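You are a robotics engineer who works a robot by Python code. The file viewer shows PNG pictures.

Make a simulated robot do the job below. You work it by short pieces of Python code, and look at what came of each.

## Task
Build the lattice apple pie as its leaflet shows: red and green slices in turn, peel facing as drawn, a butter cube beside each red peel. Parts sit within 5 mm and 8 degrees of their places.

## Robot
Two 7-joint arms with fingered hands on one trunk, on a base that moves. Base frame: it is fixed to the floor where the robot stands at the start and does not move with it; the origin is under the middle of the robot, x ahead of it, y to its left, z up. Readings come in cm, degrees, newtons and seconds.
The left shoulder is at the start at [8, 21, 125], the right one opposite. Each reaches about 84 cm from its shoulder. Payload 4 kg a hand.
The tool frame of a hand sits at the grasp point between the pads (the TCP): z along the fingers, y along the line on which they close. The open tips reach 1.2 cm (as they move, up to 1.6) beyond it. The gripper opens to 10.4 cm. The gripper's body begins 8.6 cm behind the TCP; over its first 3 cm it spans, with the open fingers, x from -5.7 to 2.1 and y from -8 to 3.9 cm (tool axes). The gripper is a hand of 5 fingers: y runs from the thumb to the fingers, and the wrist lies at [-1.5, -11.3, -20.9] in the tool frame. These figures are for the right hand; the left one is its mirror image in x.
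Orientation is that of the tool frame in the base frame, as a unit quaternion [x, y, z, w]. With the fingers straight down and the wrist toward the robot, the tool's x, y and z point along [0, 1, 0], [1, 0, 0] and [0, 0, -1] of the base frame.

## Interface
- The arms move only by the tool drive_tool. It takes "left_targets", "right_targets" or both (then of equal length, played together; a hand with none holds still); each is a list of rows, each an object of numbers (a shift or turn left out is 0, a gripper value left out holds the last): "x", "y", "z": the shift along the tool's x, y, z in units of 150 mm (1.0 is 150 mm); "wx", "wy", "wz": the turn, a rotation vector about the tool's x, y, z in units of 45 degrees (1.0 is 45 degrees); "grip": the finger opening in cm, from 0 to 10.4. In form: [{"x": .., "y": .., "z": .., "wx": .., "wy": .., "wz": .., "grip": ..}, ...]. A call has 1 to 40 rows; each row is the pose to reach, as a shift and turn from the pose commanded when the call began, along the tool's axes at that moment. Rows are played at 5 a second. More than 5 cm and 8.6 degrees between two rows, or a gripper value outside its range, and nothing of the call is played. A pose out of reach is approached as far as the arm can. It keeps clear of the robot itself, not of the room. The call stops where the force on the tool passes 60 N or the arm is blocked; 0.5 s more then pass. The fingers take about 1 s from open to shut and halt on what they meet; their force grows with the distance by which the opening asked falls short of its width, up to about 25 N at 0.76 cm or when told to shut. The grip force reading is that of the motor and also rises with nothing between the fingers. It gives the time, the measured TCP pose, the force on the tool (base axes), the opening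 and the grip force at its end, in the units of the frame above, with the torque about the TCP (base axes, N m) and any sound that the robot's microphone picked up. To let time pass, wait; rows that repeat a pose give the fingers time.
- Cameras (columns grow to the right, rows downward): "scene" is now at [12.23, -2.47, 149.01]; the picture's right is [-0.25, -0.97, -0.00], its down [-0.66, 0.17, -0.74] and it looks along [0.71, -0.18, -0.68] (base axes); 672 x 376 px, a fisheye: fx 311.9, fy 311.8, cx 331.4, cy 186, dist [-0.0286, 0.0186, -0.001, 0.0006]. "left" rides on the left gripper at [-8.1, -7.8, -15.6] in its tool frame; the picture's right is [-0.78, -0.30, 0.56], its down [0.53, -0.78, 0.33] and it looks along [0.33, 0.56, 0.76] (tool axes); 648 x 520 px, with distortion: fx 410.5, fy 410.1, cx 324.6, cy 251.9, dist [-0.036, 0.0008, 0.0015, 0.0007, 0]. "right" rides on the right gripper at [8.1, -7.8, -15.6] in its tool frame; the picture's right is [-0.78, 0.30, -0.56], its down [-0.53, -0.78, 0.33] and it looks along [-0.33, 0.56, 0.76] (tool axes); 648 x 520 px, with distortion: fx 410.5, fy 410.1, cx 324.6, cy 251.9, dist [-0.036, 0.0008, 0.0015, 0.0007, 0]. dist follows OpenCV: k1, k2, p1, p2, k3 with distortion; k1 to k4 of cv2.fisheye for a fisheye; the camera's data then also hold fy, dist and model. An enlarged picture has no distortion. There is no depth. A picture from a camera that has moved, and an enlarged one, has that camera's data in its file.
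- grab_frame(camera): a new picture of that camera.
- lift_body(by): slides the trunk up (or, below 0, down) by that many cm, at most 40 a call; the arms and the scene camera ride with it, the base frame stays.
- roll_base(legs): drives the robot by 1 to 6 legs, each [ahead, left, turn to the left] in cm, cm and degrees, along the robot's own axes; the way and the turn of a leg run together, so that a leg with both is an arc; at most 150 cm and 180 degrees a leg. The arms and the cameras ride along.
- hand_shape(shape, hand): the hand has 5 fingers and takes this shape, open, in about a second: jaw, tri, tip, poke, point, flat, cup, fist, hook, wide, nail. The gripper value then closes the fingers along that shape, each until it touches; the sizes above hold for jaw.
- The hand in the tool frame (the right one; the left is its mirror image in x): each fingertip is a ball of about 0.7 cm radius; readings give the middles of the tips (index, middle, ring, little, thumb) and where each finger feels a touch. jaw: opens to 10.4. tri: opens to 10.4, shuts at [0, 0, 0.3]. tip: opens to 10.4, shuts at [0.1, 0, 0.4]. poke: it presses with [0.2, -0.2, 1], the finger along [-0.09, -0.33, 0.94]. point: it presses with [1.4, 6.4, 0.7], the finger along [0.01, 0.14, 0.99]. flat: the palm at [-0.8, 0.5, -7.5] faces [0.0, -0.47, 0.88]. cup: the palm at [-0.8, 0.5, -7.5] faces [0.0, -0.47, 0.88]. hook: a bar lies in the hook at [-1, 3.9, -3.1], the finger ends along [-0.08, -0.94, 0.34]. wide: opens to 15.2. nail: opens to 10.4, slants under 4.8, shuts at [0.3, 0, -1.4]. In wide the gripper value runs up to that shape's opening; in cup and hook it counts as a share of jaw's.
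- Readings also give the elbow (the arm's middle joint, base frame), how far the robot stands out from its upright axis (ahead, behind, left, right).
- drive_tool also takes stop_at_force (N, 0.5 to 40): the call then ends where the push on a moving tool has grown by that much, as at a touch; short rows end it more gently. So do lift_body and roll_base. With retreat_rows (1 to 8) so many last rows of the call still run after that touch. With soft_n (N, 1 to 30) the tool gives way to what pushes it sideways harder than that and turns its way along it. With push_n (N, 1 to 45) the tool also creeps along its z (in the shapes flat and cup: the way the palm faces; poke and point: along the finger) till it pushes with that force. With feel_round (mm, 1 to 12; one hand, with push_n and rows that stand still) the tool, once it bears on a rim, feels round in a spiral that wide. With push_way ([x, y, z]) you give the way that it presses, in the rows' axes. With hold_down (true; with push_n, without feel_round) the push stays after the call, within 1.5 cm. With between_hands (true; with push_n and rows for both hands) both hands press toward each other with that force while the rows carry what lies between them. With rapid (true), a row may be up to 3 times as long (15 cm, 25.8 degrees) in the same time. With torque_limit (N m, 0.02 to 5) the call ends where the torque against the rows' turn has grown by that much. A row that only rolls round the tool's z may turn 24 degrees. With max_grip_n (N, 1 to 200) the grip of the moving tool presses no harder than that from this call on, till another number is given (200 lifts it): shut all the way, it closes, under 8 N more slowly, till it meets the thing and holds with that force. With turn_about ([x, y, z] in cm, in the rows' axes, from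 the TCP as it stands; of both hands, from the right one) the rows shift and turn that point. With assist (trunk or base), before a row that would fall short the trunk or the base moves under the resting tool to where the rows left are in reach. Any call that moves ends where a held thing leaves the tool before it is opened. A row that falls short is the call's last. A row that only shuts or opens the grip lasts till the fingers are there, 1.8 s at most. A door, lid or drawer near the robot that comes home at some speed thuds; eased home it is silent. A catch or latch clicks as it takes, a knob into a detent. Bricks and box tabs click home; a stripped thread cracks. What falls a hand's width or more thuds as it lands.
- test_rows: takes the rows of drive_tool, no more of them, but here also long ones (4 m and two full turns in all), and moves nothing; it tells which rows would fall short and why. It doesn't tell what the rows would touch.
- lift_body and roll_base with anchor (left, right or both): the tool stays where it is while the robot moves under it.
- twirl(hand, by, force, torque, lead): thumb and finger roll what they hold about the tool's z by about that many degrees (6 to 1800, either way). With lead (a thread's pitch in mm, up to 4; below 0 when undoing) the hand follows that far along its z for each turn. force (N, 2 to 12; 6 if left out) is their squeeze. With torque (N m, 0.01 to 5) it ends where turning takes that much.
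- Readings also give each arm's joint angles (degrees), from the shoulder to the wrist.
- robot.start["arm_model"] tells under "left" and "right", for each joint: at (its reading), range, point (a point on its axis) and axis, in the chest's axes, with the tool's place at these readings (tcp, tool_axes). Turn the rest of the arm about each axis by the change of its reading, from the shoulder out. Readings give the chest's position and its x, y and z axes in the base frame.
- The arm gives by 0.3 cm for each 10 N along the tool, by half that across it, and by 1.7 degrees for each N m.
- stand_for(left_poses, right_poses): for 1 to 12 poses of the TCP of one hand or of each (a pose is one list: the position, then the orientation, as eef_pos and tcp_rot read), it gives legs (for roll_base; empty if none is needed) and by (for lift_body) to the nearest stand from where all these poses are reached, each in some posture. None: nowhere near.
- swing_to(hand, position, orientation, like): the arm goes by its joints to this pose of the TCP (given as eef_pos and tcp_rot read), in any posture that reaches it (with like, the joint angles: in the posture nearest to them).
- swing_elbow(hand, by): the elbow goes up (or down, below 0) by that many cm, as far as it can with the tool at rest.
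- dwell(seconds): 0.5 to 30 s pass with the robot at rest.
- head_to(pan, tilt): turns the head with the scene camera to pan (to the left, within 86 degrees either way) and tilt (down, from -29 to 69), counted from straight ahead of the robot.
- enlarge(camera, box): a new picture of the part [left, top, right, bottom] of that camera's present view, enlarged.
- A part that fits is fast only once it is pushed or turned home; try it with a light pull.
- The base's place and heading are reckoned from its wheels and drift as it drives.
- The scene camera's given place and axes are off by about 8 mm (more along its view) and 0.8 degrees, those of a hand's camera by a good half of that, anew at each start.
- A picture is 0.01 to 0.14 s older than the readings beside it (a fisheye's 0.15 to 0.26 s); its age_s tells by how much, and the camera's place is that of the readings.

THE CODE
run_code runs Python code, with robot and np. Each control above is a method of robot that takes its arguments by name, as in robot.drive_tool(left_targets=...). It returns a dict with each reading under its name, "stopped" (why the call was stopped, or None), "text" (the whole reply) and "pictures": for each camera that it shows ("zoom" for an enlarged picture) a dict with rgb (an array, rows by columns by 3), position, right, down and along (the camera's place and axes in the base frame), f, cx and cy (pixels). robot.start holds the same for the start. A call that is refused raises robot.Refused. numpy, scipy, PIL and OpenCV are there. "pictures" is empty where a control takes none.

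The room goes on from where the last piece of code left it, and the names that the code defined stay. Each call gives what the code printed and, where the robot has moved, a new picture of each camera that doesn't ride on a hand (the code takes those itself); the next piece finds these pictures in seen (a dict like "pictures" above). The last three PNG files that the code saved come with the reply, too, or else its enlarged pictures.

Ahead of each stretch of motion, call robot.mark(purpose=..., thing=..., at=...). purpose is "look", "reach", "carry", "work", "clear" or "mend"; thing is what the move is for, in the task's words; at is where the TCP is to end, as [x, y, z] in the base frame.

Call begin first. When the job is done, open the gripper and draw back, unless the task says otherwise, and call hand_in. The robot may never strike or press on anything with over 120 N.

Request:
begin()

```text
The code runs in /workdir/runs/start0.
t: 0.0
left_eef_pos: [59.9, 6.92, 112.93]
left_tcp_rot: [0.707, 0.707, 0.0, -0.001]
left_force: [-0.1, -0.1, 0.5]
left_ft_torque: [0.03, -0.02, -0.02]
left_opening: 10.36
left_gripper_force: 0.0
left_shape: jaw
left_fingertips: [[-0.58, 5.85, 0.3], [1.09, 5.92, 0.41], [2.81, 6.05, 0.08], [4.29, 5.63, -1.9], [-0.02, -5.92, 0.19]]
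left_joint angles: [-26.0, 62.6, 13.5, 81.0, -22.0, -104.3, 2.8]
left_elbow: [30.88, 9.59, 109.4]
right_eef_pos: [46.86, -34.02, 113.01]
right_tcp_rot: [0.707, 0.707, 0.0, -0.001]
right_force: [-0.5, 0.4, -0.6]
right_ft_torque: [0.0, 0.0, 0.03]
right_opening: 10.35
right_gripper_force: 0.1
right_shape: jaw
right_fingertips: [[0.58, 5.76, 0.33], [-1.08, 5.93, 0.4], [-2.75, 5.82, -0.03], [-4.3, 5.72, -1.87], [-0.04, -5.91, 0.14]]
right_joint angles: [52.8, 58.0, -29.9, 107.9, 45.7, -113.3, 9.1]
right_elbow: [22.26, -41.03, 107.6]
trunk travel left (down, up): [-62.5, 21.5]
robot x, y, heading: [-0.03, 0.08, -0.0]
stands out: [67.5, 27.0, 29.5, 48.1]
chest position: [0.49, -0.23, 125.0]
chest axes: [[1.0, 0.0, -0.0028], [0.0, 1.0, 0.0012], [0.0028, -0.0012, 1.0]]
head pan, tilt: [-14.6, 42.5]
at 0 s; pictures: scene
```

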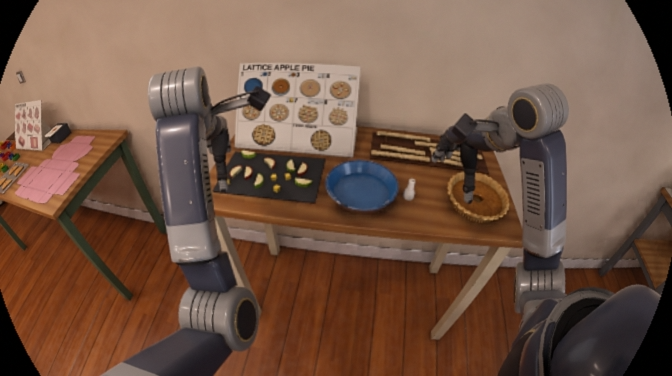

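```python
from PIL import Image
import cv2, json
print(robot.start.keys())
def sv(p,name,scale=1):
    im=Image.fromarray(np.asarray(p['rgb']).astype(np.uint8))
    if scale!=1: im=im.resize((int(im.width*scale),int(im.height*scale)),Image.LANCZOS)
    im.save(name)
r=robot.enlarge(camera='scene',box=[230,55,370,160]); sv(r['pictures']['zoom'],'a.png'); print({k:v for k,v in r['pictures']['zoom'].items() if k!='rgb'}, r['pictures']['zoom']['rgb'].shape)
r=robot.enlarge(camera='scene',box=[205,140,345,215]); sv(r['pictures']['zoom'],'b.png')
r=robot.enlarge(camera='scene',box=[320,115,530,235]); sv(r['pictures']['zoom'],'c.png')
```

```text
dict_keys(['stopped', 'text', 't', 'left_eef_pos', 'left_tcp_rot', 'left_force', 'left_ft_torque', 'left_opening', 'left_gripper_force', 'left_shape', 'left_fingertips', 'left_joint angles', 'left_elbow', 'right_eef_pos', 'right_tcp_rot', 'right_force', 'right_ft_torque', 'right_opening', 'right_gripper_force', 'right_shape', 'right_fingertips', 'right_joint angles', 'right_elbow', 'trunk travel left (down, up)', 'robot x, y, heading', 'stands out', 'chest position', 'chest axes', 'head pan, tilt', 'pictures', 'arm_model'])
{'position': array([ 12.23,  -2.47, 149.01]), 'right': array([-2.517e-01, -9.678e-01, -4.000e-04]), 'down': array([-0.6555,  0.1708, -0.7356]), 'along': array([ 0.712 , -0.1849, -0.6774]), 'f': 1356.3, 'cx': 491.2, 'cy': 710.6, 'age_s': 0.187} (672, 672, 3)
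at 0 s; pictures: a.png, b.png, c.png
```

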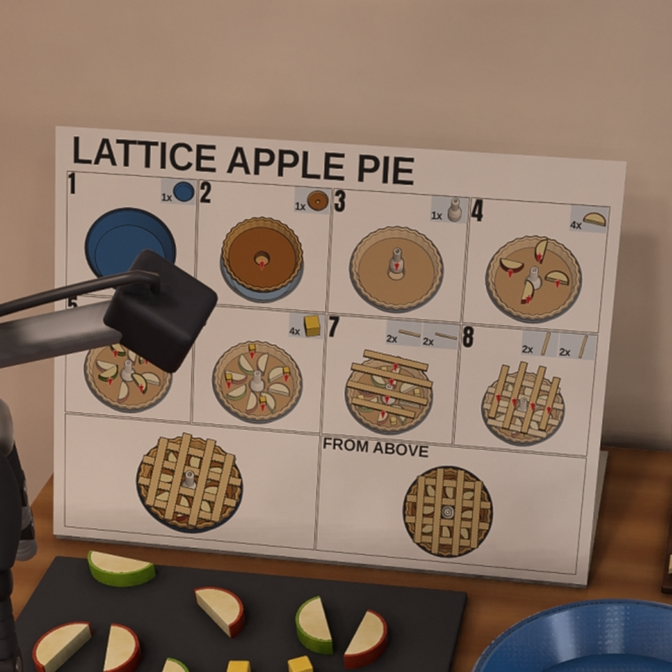

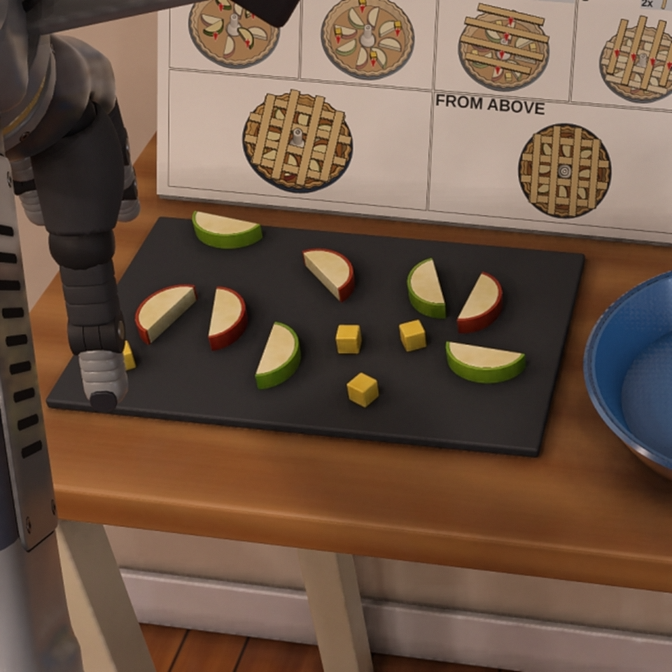

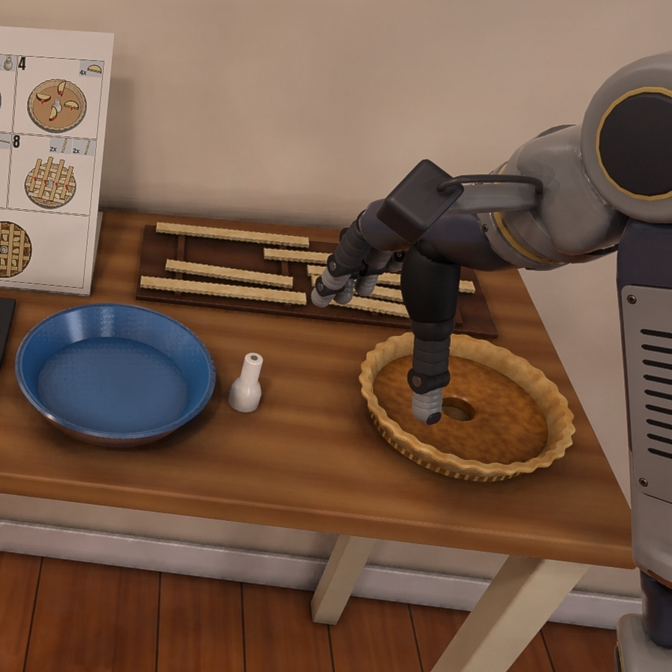

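```python
r=robot.grab_frame(camera='left'); L0=r['pictures']['left']; sv(L0,'a.png',1.5); print({k:v for k,v in L0.items() if k!='rgb'})
r=robot.grab_frame(camera='right'); R0=r['pictures']['right']; sv(R0,'b.png',1.5); print({k:v for k,v in R0.items() if k!='rgb'})
r=robot.grab_frame(camera='scene'); S0=r['pictures']['scene']; sv(S0,'c.png',2); print({k:v for k,v in S0.items() if k!='rgb'})
print(robot.start['arm_model'])
```

```text
{'position': array([ 52.09,  -1.09, 128.61]), 'right': array([-0.2977, -0.7753, -0.557 ]), 'down': array([-0.7769,  0.5359, -0.3306]), 'along': array([ 0.5547,  0.3343, -0.7619]), 'f': 410.5, 'cx': 324.6, 'cy': 251.9, 'fy': 410.1, 'dist': array([-0.036 ,  0.0008,  0.0015,  0.0007,  0.    ]), 'model': 'radial', 'age_s': 0.134}
{'position': array([ 39.03, -25.93, 128.65]), 'right': array([ 0.2966, -0.7769,  0.5554]), 'down': array([-0.7773, -0.5343, -0.3323]), 'along': array([ 0.5549, -0.3331, -0.7623]), 'f': 410.5, 'cx': 324.6, 'cy': 251.9, 'fy': 410.1, 'dist': array([-0.036 ,  0.0008,  0.0015,  0.0007,  0.    ]), 'model': 'radial', 'age_s': 0.137}
{'position': array([ 12.23,  -2.47, 149.01]), 'right': array([-2.517e-01, -9.678e-01, -4.000e-04]), 'down': array([-0.6555,  0.1708, -0.7356]), 'along': array([ 0.712 , -0.1849, -0.6774]), 'f': 311.9, 'cx': 331.4, 'cy': 186.0, 'fy': 311.8, 'dist': array([-0.0286,  0.0186, -0.001 ,  0.0006]), 'model': 'fisheye', 'age_s': 0.187}
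{'left': {'at': [-26.0, 62.58, 13.45, 81.02, -22.05, -104.33, 2.84], 'range': [[-107.0, 107.0], [-66.0, 124.0], [-147.0, 147.0], [2.0, 147.0], [-164.0, 164.0], [-115.0, 115.0], [-172.0, 172.0]], 'point': [[7.63, 21.16, 7.01], [7.65, 21.15, 0.01], [14.84, 17.64, -4.11], [30.62, 9.43, -15.45], [35.15, 9.75, -6.77], [47.81, 8.79, 9.2], [52.05, 8.78, 3.63]], 'axis': [[-0.0028, 0.0012, 1.0], [-0.4384, -0.8988, -0.0002], [-0.7991, 0.3897, 0.4577], [-0.3307, -0.9208, 0.2067], [-0.6206, 0.0472, -0.7827], [-0.0396, -0.9988, -0.0288], [-0.6051, 0.001, 0.7962]], 'slides': [False, False, False, False, False, False, False], 'tcp': [59.25, 7.26, -11.67], 'tool_axes': [[0.0002, 1.0, -0.0011], [1.0, -0.0002, 0.0041], [0.0041, -0.0011, -1.0]]}, 'right': {'at': [52.82, 58.02, -29.85, 107.88, 45.72, -113.34, 9.14], 'range': [[-107.0, 107.0], [-66.0, 124.0], [-147.0, 147.0], [2.0, 147.0], [-164.0, 164.0], [-115.0, 115.0], [-172.0, 172.0]], 'point': [[7.63, -20.84, 7.06], [7.65, -20.85, 0.06], [12.27, -26.94, -4.69], [21.73, -41.02, -17.24], [24.96, -38.28, -8.39], [34.79, -35.29, 9.23], [39.02, -35.3, 3.66]], 'axis': [[0.0028, -0.0012, -1.0], [-0.7967, -0.6043, -0.0015], [0.5141, -0.6765, -0.5273], [-0.5329, -0.7336, 0.4216], [0.4817, 0.1466, 0.864], [0.1261, -0.9872, 0.0973], [0.6054, -0.0011, -0.7959]], 'slides': [False, False, False, False, False, False, False], 'tcp': [46.23, -33.82, -11.64], 'tool_axes': [[0.0003, 1.0, -0.0011], [1.0, -0.0003, 0.0045], [0.0045, -0.0011, -1.0]]}}
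at 0 s; pictures: a.png, b.png, c.png
```

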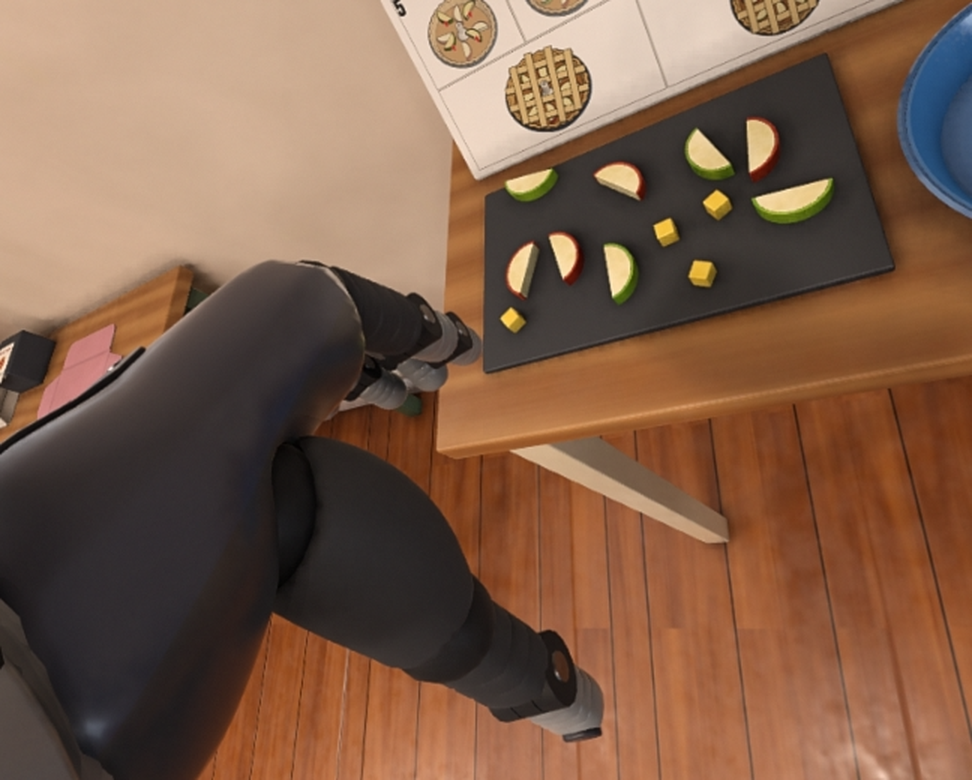

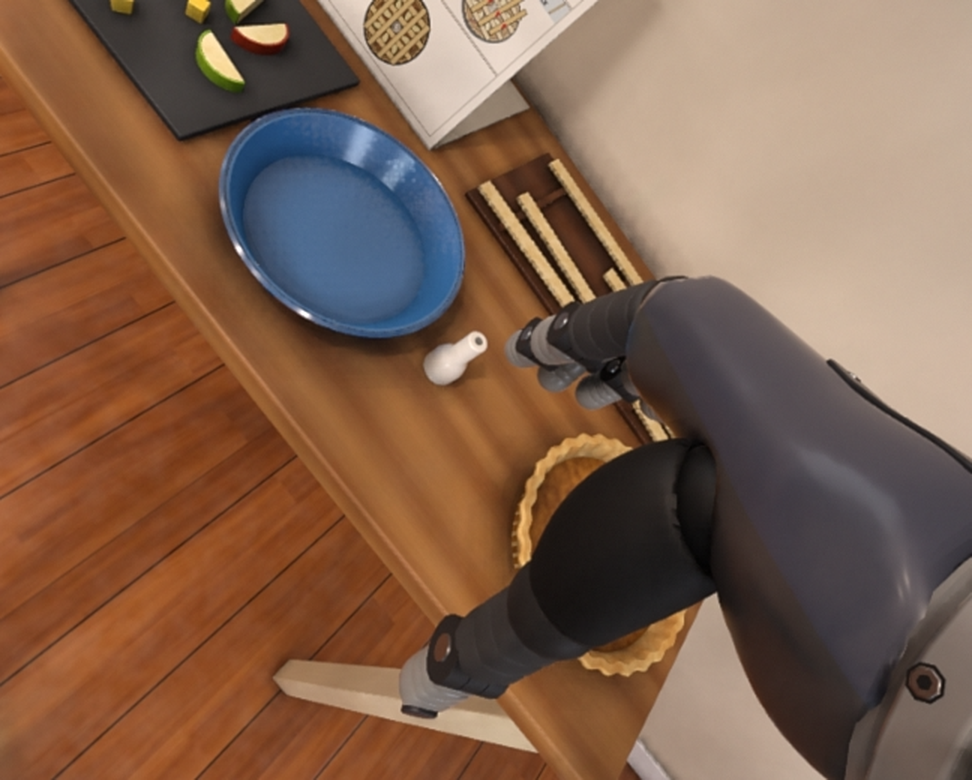

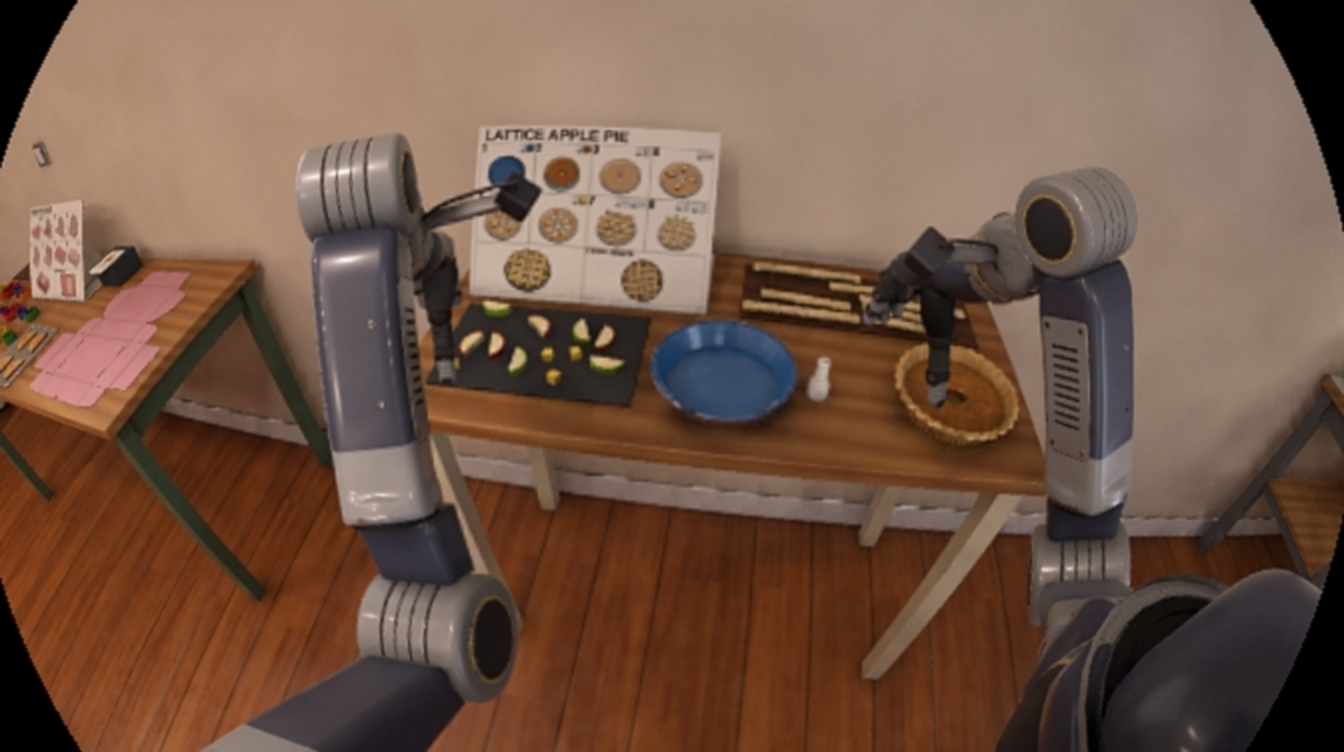

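```python
def zoom(cam,box):
    r=robot.enlarge(camera=cam,box=[int(b) for b in box]); return r['pictures']['zoom']
Z1=zoom('scene',[295,65,365,135]); sv(Z1,'a.png',1.5)
Z2=zoom('scene',[235,65,305,135]); sv(Z2,'b.png',1.5)
Z3=zoom('scene',[245,100,345,160]); sv(Z3,'c.png',1.5)
for z in (Z1,Z2,Z3): print({k:v for k,v in z.items() if k!='rgb'},z['rgb'].shape)
```

```text
{'position': array([ 12.23,  -2.47, 149.01]), 'right': array([-2.517e-01, -9.678e-01, -4.000e-04]), 'down': array([-0.6555,  0.1708, -0.7356]), 'along': array([ 0.712 , -0.1849, -0.6774]), 'f': 2506.8, 'cx': 348.2, 'cy': 1060.5, 'age_s': 0.187} (672, 672, 3)
{'position': array([ 12.23,  -2.47, 149.01]), 'right': array([-2.517e-01, -9.678e-01, -4.000e-04]), 'down': array([-0.6555,  0.1708, -0.7356]), 'along': array([ 0.712 , -0.1849, -0.6774]), 'f': 2506.8, 'cx': 869.0, 'cy': 1077.8, 'age_s': 0.187} (672, 672, 3)
{'position': array([ 12.23,  -2.47, 149.01]), 'right': array([-2.517e-01, -9.678e-01, -4.000e-04]), 'down': array([-0.6555,  0.1708, -0.7356]), 'along': array([ 0.712 , -0.1849, -0.6774]), 'f': 1989.6, 'cx': 582.9, 'cy': 709.6, 'age_s': 0.187} (672, 672, 3)
at 0 s; pictures: a.png, b.png, c.png
```

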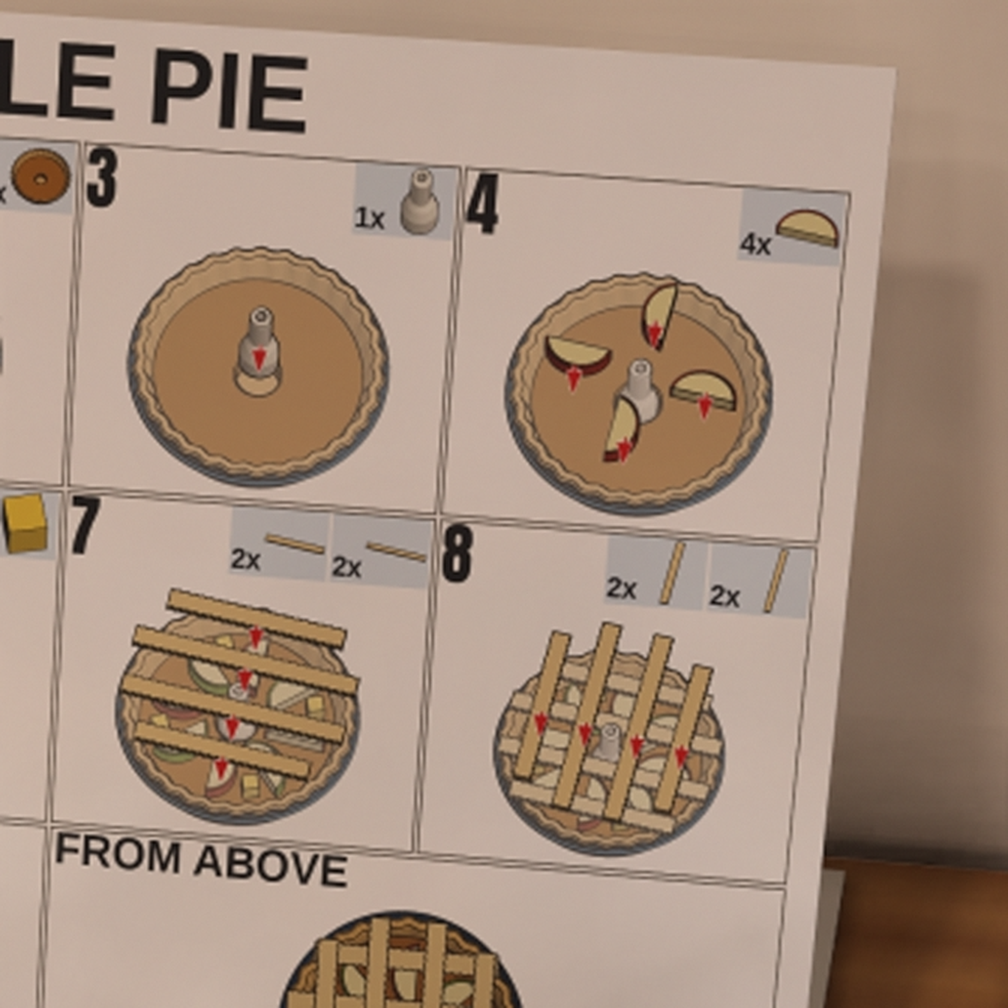

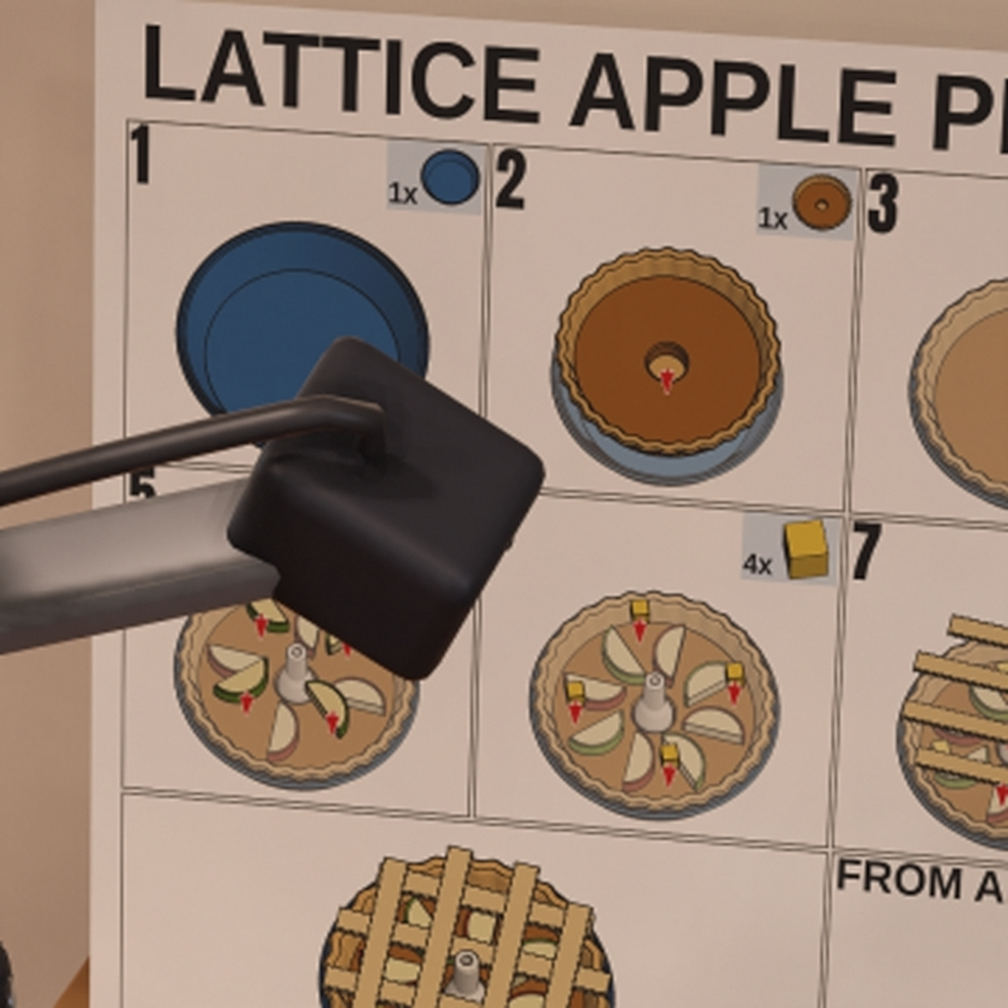

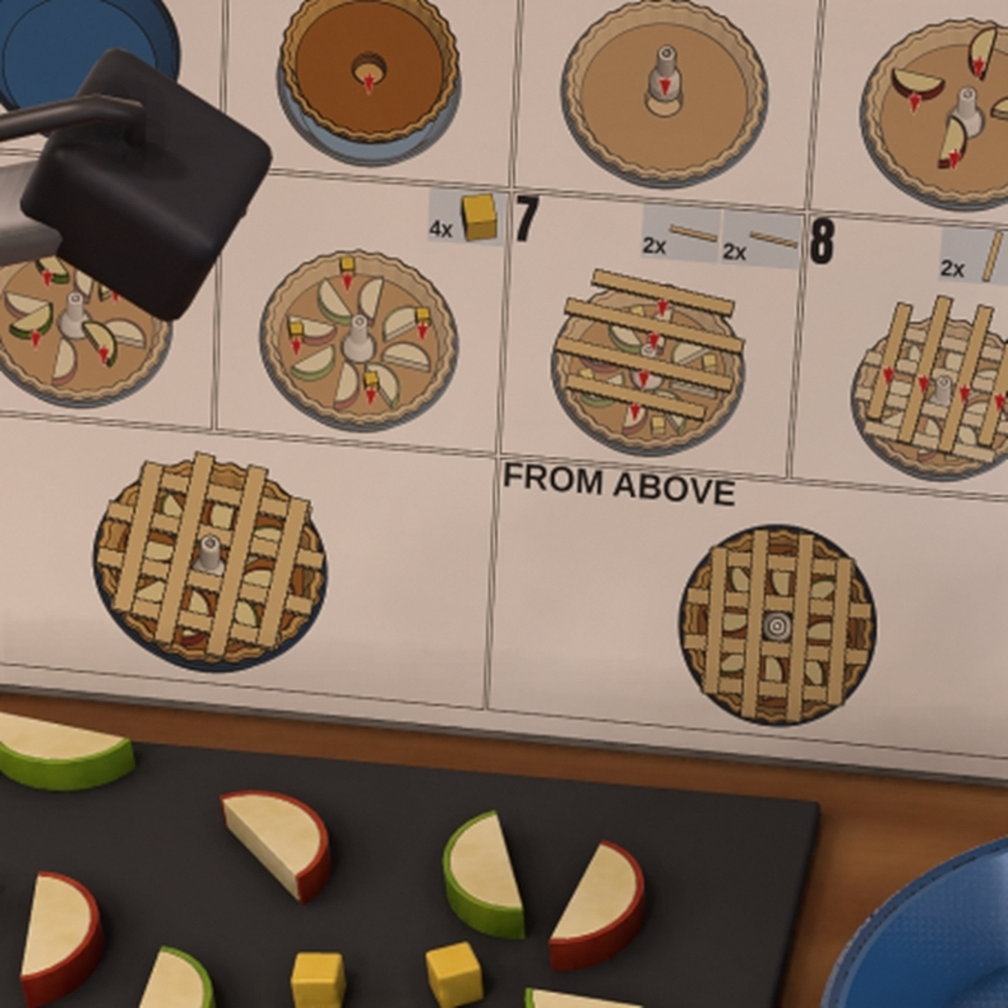

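```python
ZL1=zoom('left',[260,0,400,100]); sv(ZL1,'a.png',1.5)
ZR1=zoom('right',[225,0,365,70]); sv(ZR1,'b.png',1.5)
ZL2=zoom('left',[320,70,580,240]); sv(ZL2,'c.png',1.5)
for z in (ZL1,ZR1,ZL2): print({k:v for k,v in z.items() if k!='rgb'},z['rgb'].shape)
```

```text
{'position': array([ 52.09,  -1.09, 128.61]), 'right': array([-0.2977, -0.7753, -0.557 ]), 'down': array([-0.7769,  0.5359, -0.3306]), 'along': array([ 0.5547,  0.3343, -0.7619]), 'f': 1868.4, 'cx': 299.5, 'cy': 1192.4, 'age_s': 0.134} (520, 648, 3)
{'position': array([ 39.03, -25.93, 128.65]), 'right': array([ 0.2966, -0.7769,  0.5554]), 'down': array([-0.7773, -0.5343, -0.3323]), 'along': array([ 0.5549, -0.3331, -0.7623]), 'f': 1866.1, 'cx': 461.7, 'cy': 1262.2, 'age_s': 0.137} (520, 648, 3)
{'position': array([ 52.09,  -1.09, 128.61]), 'right': array([-0.2977, -0.7753, -0.557 ]), 'down': array([-0.7769,  0.5359, -0.3306]), 'along': array([ 0.5547,  0.3343, -0.7619]), 'f': 1001.1, 'cx': 11.4, 'cy': 501.8, 'age_s': 0.134} (520, 648, 3)
at 0 s; pictures: a.png, b.png, c.png
```

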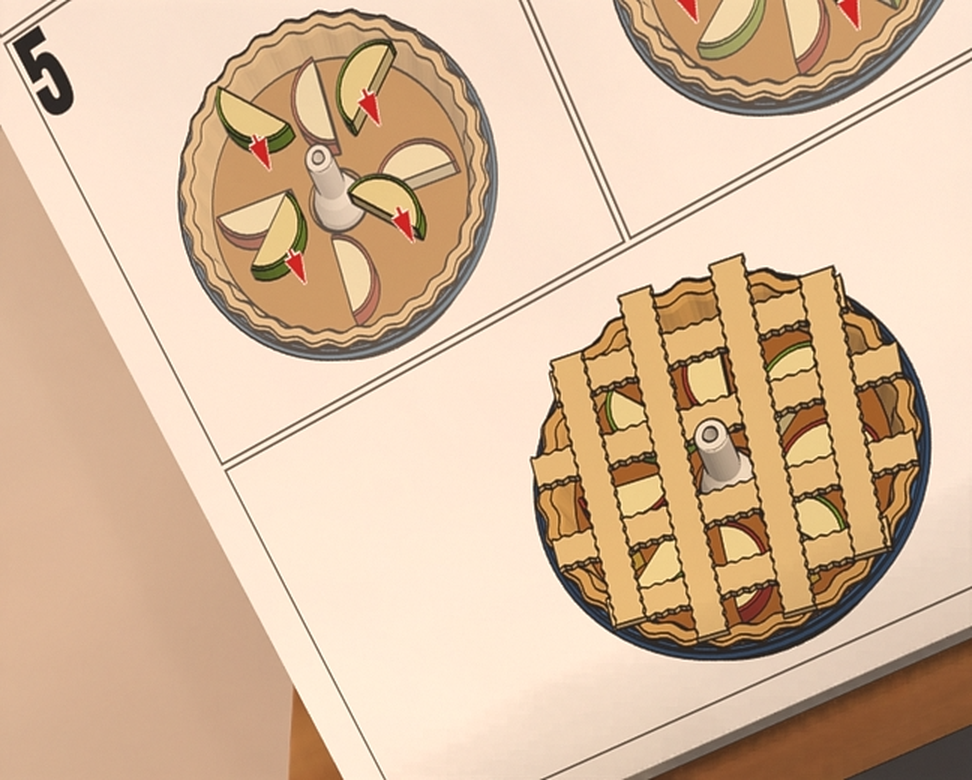

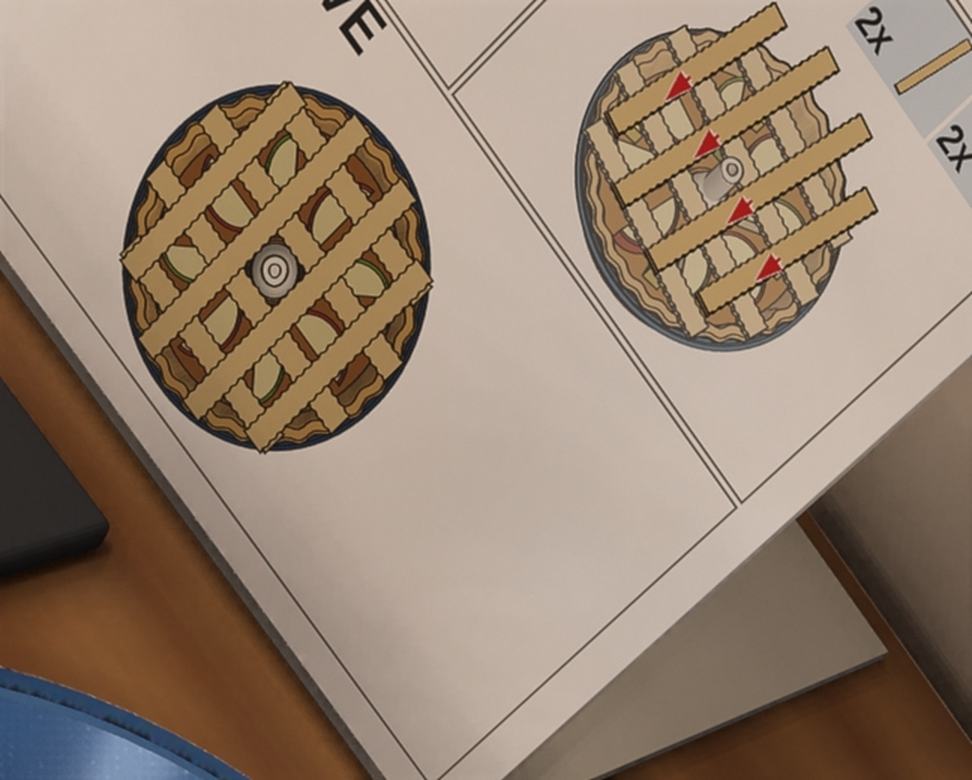

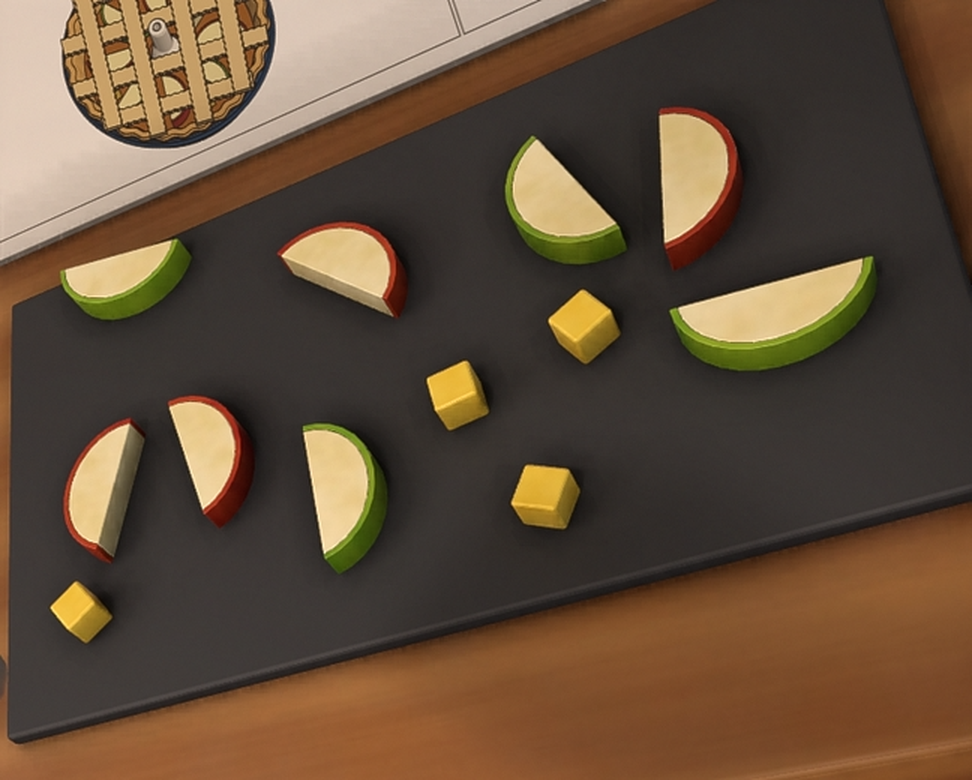

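```python
lib = r'''
import numpy as np, cv2
from PIL import Image, ImageDraw
from scipy.spatial.transform import Rotation as Rot, Slerp
from scipy.optimize import least_squares
np.set_printoptions(precision=2, suppress=True, linewidth=160)
def camR(p):
    M=np.array([p['right'],p['down'],p['along']],float)
    U,S,Vt=np.linalg.svd(M); return U@Vt
def proj(p,X):
    X=np.asarray(X,float); sh=X.shape[:-1]; X=X.reshape(-1,3)
    c=(X-np.asarray(p['position']))@camR(p).T
    x=c[:,0]/c[:,2]; y=c[:,1]/c[:,2]
    m=p.get('model'); fx=p['f']; fy=p.get('fy',fx)
    if m=='fisheye':
        k=p['dist']; r=np.hypot(c[:,0],c[:,1])+1e-12; th=np.arctan2(r,c[:,2])
        td=th*(1+k[0]*th**2+k[1]*th**4+k[2]*th**6+k[3]*th**8); x=c[:,0]/r*td; y=c[:,1]/r*td
    elif m=='radial':
        k1,k2,p1,p2,k3=p['dist']; r2=x*x+y*y; s=1+k1*r2+k2*r2**2+k3*r2**3
        x,y=x*s+2*p1*x*y+p2*(r2+2*x*x), y*s+p1*(r2+2*y*y)+2*p2*x*y
    return np.stack([fx*x+p['cx'],fy*y+p['cy']],-1).reshape(sh+(2,))
def ray(p,uv):
    uv=np.asarray(uv,float); sh=uv.shape[:-1]; uv=uv.reshape(-1,2)
    m=p.get('model'); fx=p['f']; fy=p.get('fy',fx)
    K=np.array([[fx,0,p['cx']],[0,fy,p['cy']],[0,0,1.]])
    if m=='fisheye': xy=cv2.fisheye.undistortPoints(uv.reshape(-1,1,2),K,np.asarray(p['dist'],float)).reshape(-1,2)
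    elif m=='radial': xy=cv2.undistortPoints(uv.reshape(-1,1,2),K,np.asarray(p['dist'],float)).reshape(-1,2)
    else: xy=np.stack([(uv[:,0]-p['cx'])/fx,(uv[:,1]-p['cy'])/fy],-1)
    d=np.c_[xy,np.ones(len(xy))]@camR(p); d/=np.linalg.norm(d,axis=1,keepdims=True)
    return d.reshape(sh+(3,))
def onz(p,uv,z):
    d=ray(p,uv); o=np.asarray(p['position']); t=(z-o[2])/d[...,2]; return o+d*t[...,None]
def onplane(p,uv,P0,n):
    d=ray(p,uv); o=np.asarray(p['position']); t=((np.asarray(P0)-o)@n)/(d@n); return o+d*np.asarray(t)[...,None]
def tri(obs):
    A=np.zeros((3,3)); b=np.zeros(3); L=[]
    for p,uv in obs:
        d=ray(p,uv); o=np.asarray(p['position']); M=np.eye(3)-np.outer(d,d); A+=M; b+=M@o; L.append((M,o))
    X=np.linalg.solve(A,b); return X,np.array([np.linalg.norm(M@(X-o)) for M,o in L])
def rect(p,O,ex,ey,w,h,res):
    nx=int(w*res); ny=int(h*res)
    a,b=np.meshgrid(np.arange(nx)/res,np.arange(ny)/res)
    X=np.asarray(O)+a[...,None]*np.asarray(ex)+b[...,None]*np.asarray(ey)
    uv=proj(p,X).astype(np.float32)
    return cv2.remap(np.asarray(p['rgb']).astype(np.uint8),uv[...,0],uv[...,1],cv2.INTER_CUBIC)
def top(p,z,x0,x1,y0,y1,res,grid=0):
    im=rect(p,[x1,y1,z],[0,-1,0],[-1,0,0],y1-y0,x1-x0,res)
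    if grid:
        im=im.copy()
        for x in np.arange(np.ceil(x0/grid)*grid,x1,grid):
            v=int(round((x1-x)*res)); cv2.line(im,(0,v),(12,v),(0,255,255),1); cv2.putText(im,'%g'%x,(14,v+4),0,0.4,(0,255,255),1)
            for y in np.arange(np.ceil(y0/grid)*grid,y1,grid):
                cv2.drawMarker(im,(int(round((y1-y)*res)),v),(0,255,255),cv2.MARKER_CROSS,5,1)
        for y in np.arange(np.ceil(y0/grid)*grid,y1,grid):
            u=int(round((y1-y)*res)); cv2.putText(im,'%g'%y,(u-8,12),0,0.4,(0,255,255),1)
    return im
def svi(im,name,scale=1):
    im=Image.fromarray(np.asarray(im).astype(np.uint8))
    if scale!=1: im=im.resize((int(im.width*scale),int(im.height*scale)),Image.LANCZOS)
    im.save(name)
def un(u,v,s): return ((u+0.5)/s-0.5,(v+0.5)/s-0.5)
'''
open('lib.py','w').write(lib); exec(lib)
# slate corners (top surface): near right, far right, near left, far left ; leaflet corners
ZS=zoom('scene',[205,140,345,215])
pts={
'slate_nr':[(L0,un(893,266,1.5)),(R0,un(179,137,1.5)),(ZS,(540,452))],
'slate_fr':[(L0,un(827,54,1.5)),(R0,un(358,81,1.5)),(ZS,(584,254))],
'slate_nl':[(L0,un(484,371,1.5)),(ZS,(48,403))],
'slate_fl':[(L0,un(486,196,1.5)),(ZS,(160,217))],
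'leaf_bl':[(L0,un(476,179,1.5)),(ZS,(157,194))],
'leaf_br':[(R0,un(429,148,1.5)),(S0,un(708,311,2))],
'funnel_top':[(R0,un(478,341,1.5)),(S0,un(824,360,2))],
}
for k,v in pts.items(): print(k,*tri(v))
```

```text
slate_nr [ 72.13 -13.03  86.31] [0.73 0.11 0.63]
slate_fr [ 90.82 -20.4   86.13] [0.73 0.08 0.79]
slate_nl [80.34 15.29 90.54] [0.35 0.35]
slate_fl [91.9   7.56 94.79] [0.38 0.38]
leaf_bl [93.53  7.53 95.5 ] [0.35 0.35]
leaf_br [ 86.5  -29.21  89.27] [0.45 0.45]
funnel_top [ 66.39 -39.08  94.43] [0.12 0.12]
at 0 s; pictures: 014_zoom.png
```

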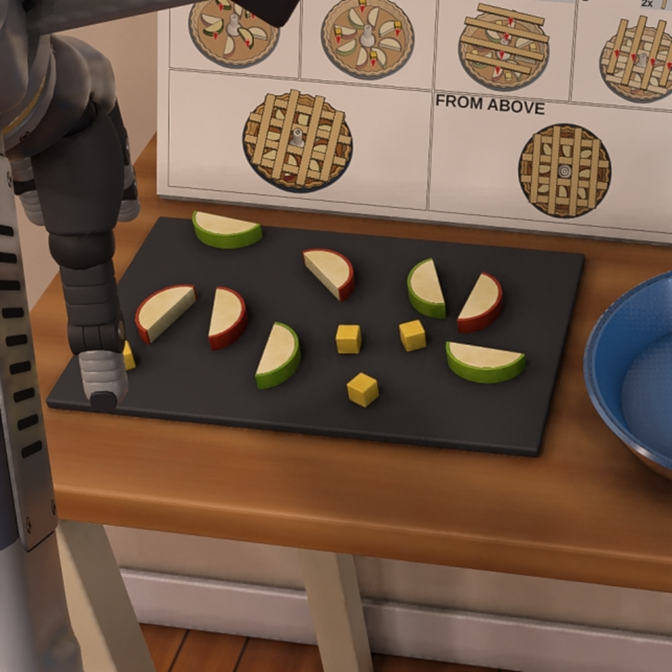

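```python
print(tri([(L0,un(893,266,1.5)),(R0,un(179,137,1.5))]), tri([(L0,un(827,54,1.5)),(R0,un(358,81,1.5))]))
ZW=zoom('scene',[200,100,540,260])
svi(top(ZW,85.6,35,115,-85,35,9,5),'a.png')
svi(top(R0,85.6,35,115,-85,35,9,5),'b.png')
svi(top(L0,85.6,35,115,-85,35,9,5),'c.png')
```

```text
(array([ 72.55, -12.75,  85.36]), array([0.32, 0.32])) (array([ 91.36, -20.22,  85.25]), array([0.27, 0.27]))
at 0 s; pictures: a.png, b.png, c.png
```

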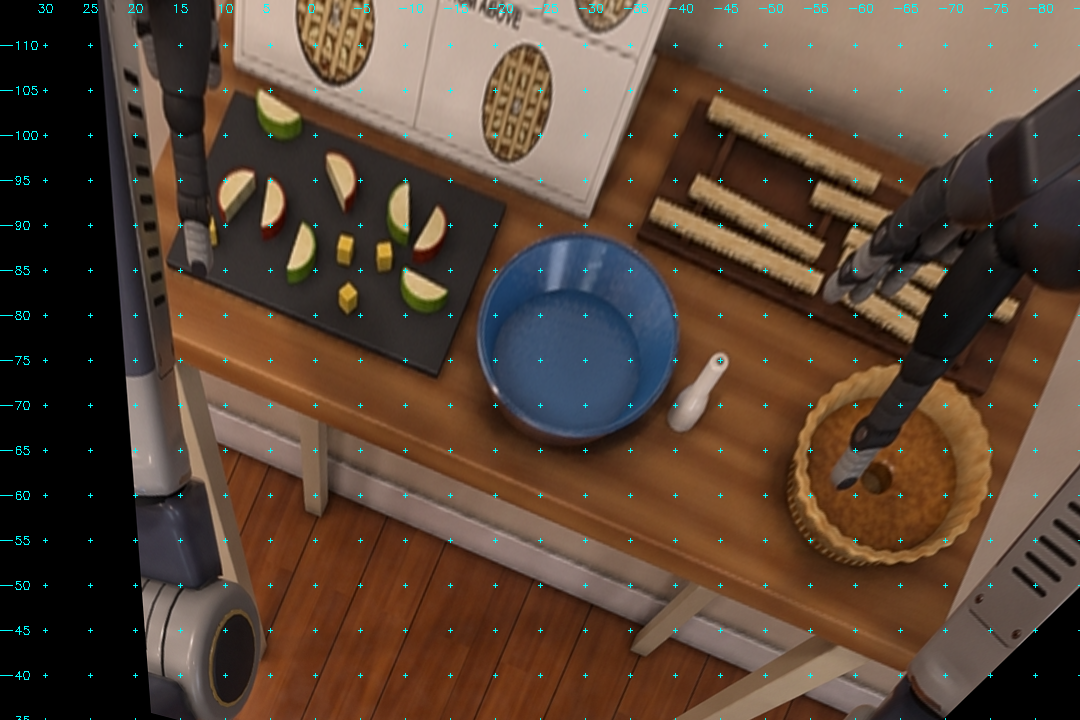

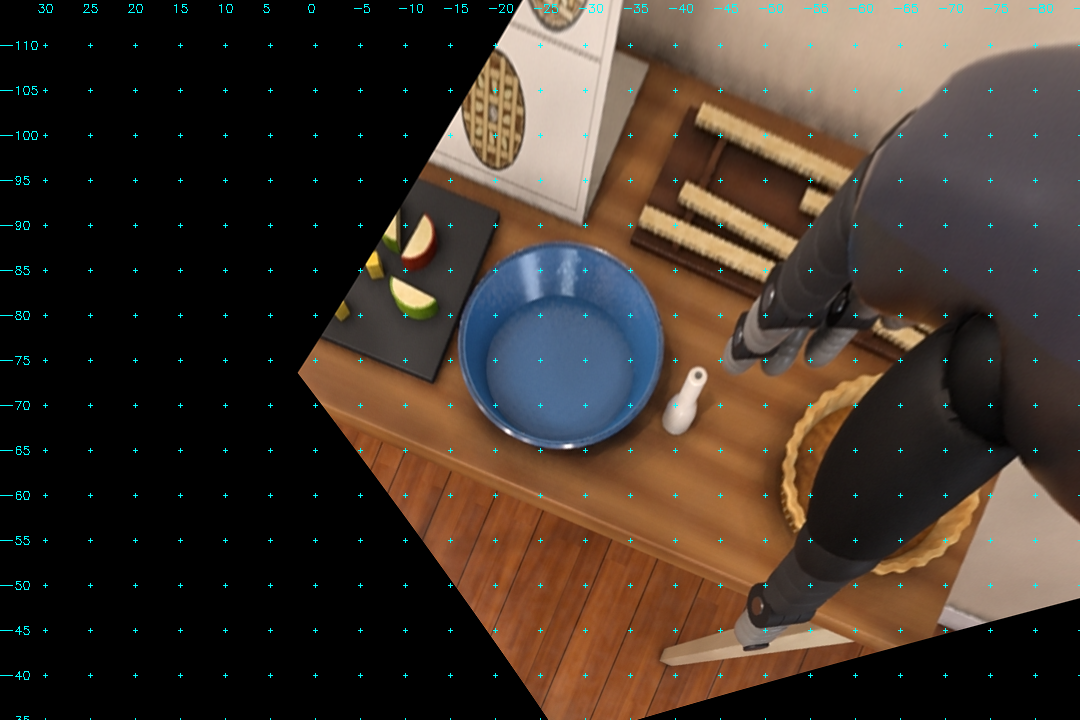

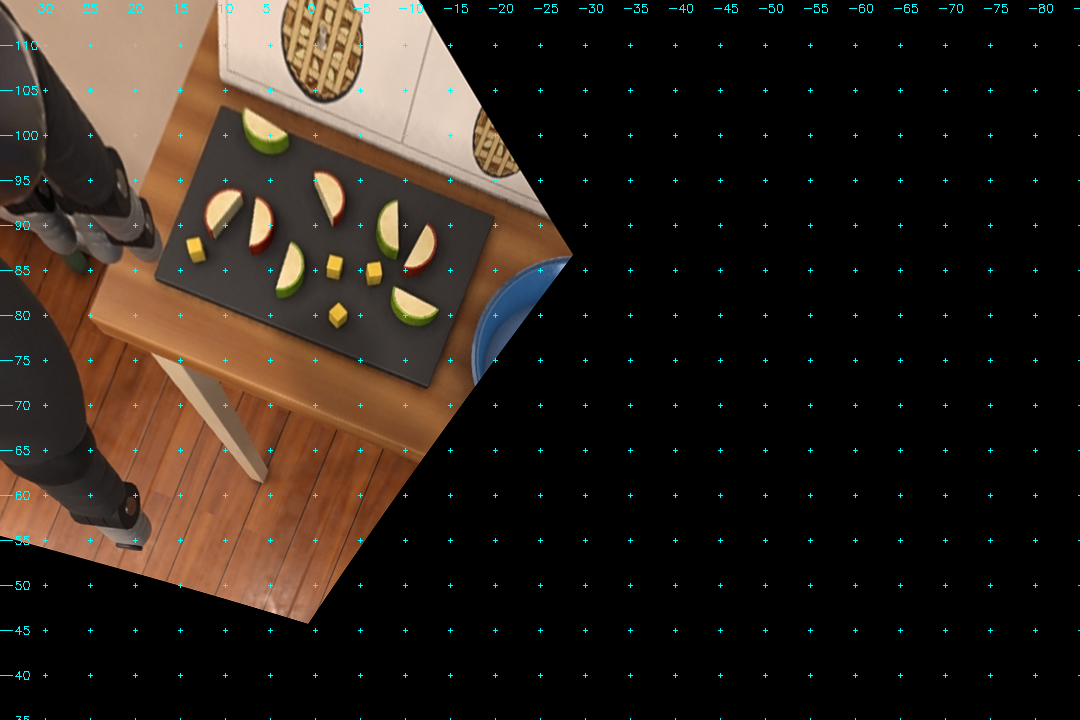

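```python
ZA=zoom('scene',[230,55,370,160])
cor=np.array([[55,126],[627,161],[587,585],[54,534]],float)
def leafpts(q,ab):
    O=np.array([q[0],q[1],85.6]); R=Rot.from_rotvec(q[2:5]).as_matrix()
    return O+np.asarray(ab)[:,:1]*R[:,0]+np.asarray(ab)[:,1:2]*R[:,1],O,R
def res(q):
    W,H=q[5:7]
    X,_,_=leafpts(q,np.array([[0,-H],[W,-H],[W,0],[0,0]])); return (proj(ZA,X)-cor).ravel()
ex=np.array([-0.368,-0.93,0]); ey=np.array([-0.93*.5,0.368*.5,-.866]); R=np.c_[ex,ey,np.cross(ex,ey)]
s=least_squares(res,np.r_[106,10,Rot.from_matrix(R).as_rotvec(),42,30]); print(s.x,s.fun)
_,LO,LR=leafpts(s.x,np.zeros((1,2))); LW,LH=s.x[5:7]; print(LO,LR)
svi(rect(ZA,LO-LH*LR[:,1],LR[:,0],LR[:,1],LW,LH,25),'a.png')
svi(rect(L0,LO-LH*LR[:,1],LR[:,0],LR[:,1],LW,LH+3,25),'b.png')
svi(rect(R0,LO-LH*LR[:,1],LR[:,0],LR[:,1],LW+2,LH+3,25),'c.png')
```

```text
[108.02   8.96  -1.27   1.94  -1.13  43.01  30.66] [-0.01  0.03  0.1  -0.02 -0.1  -0.05  0.01  0.04]
[108.02   8.96  85.6 ] [[-0.4  -0.45  0.8 ]
 [-0.92  0.2  -0.34]
 [-0.   -0.87 -0.49]]
at 0 s; pictures: a.png, b.png, c.png
```

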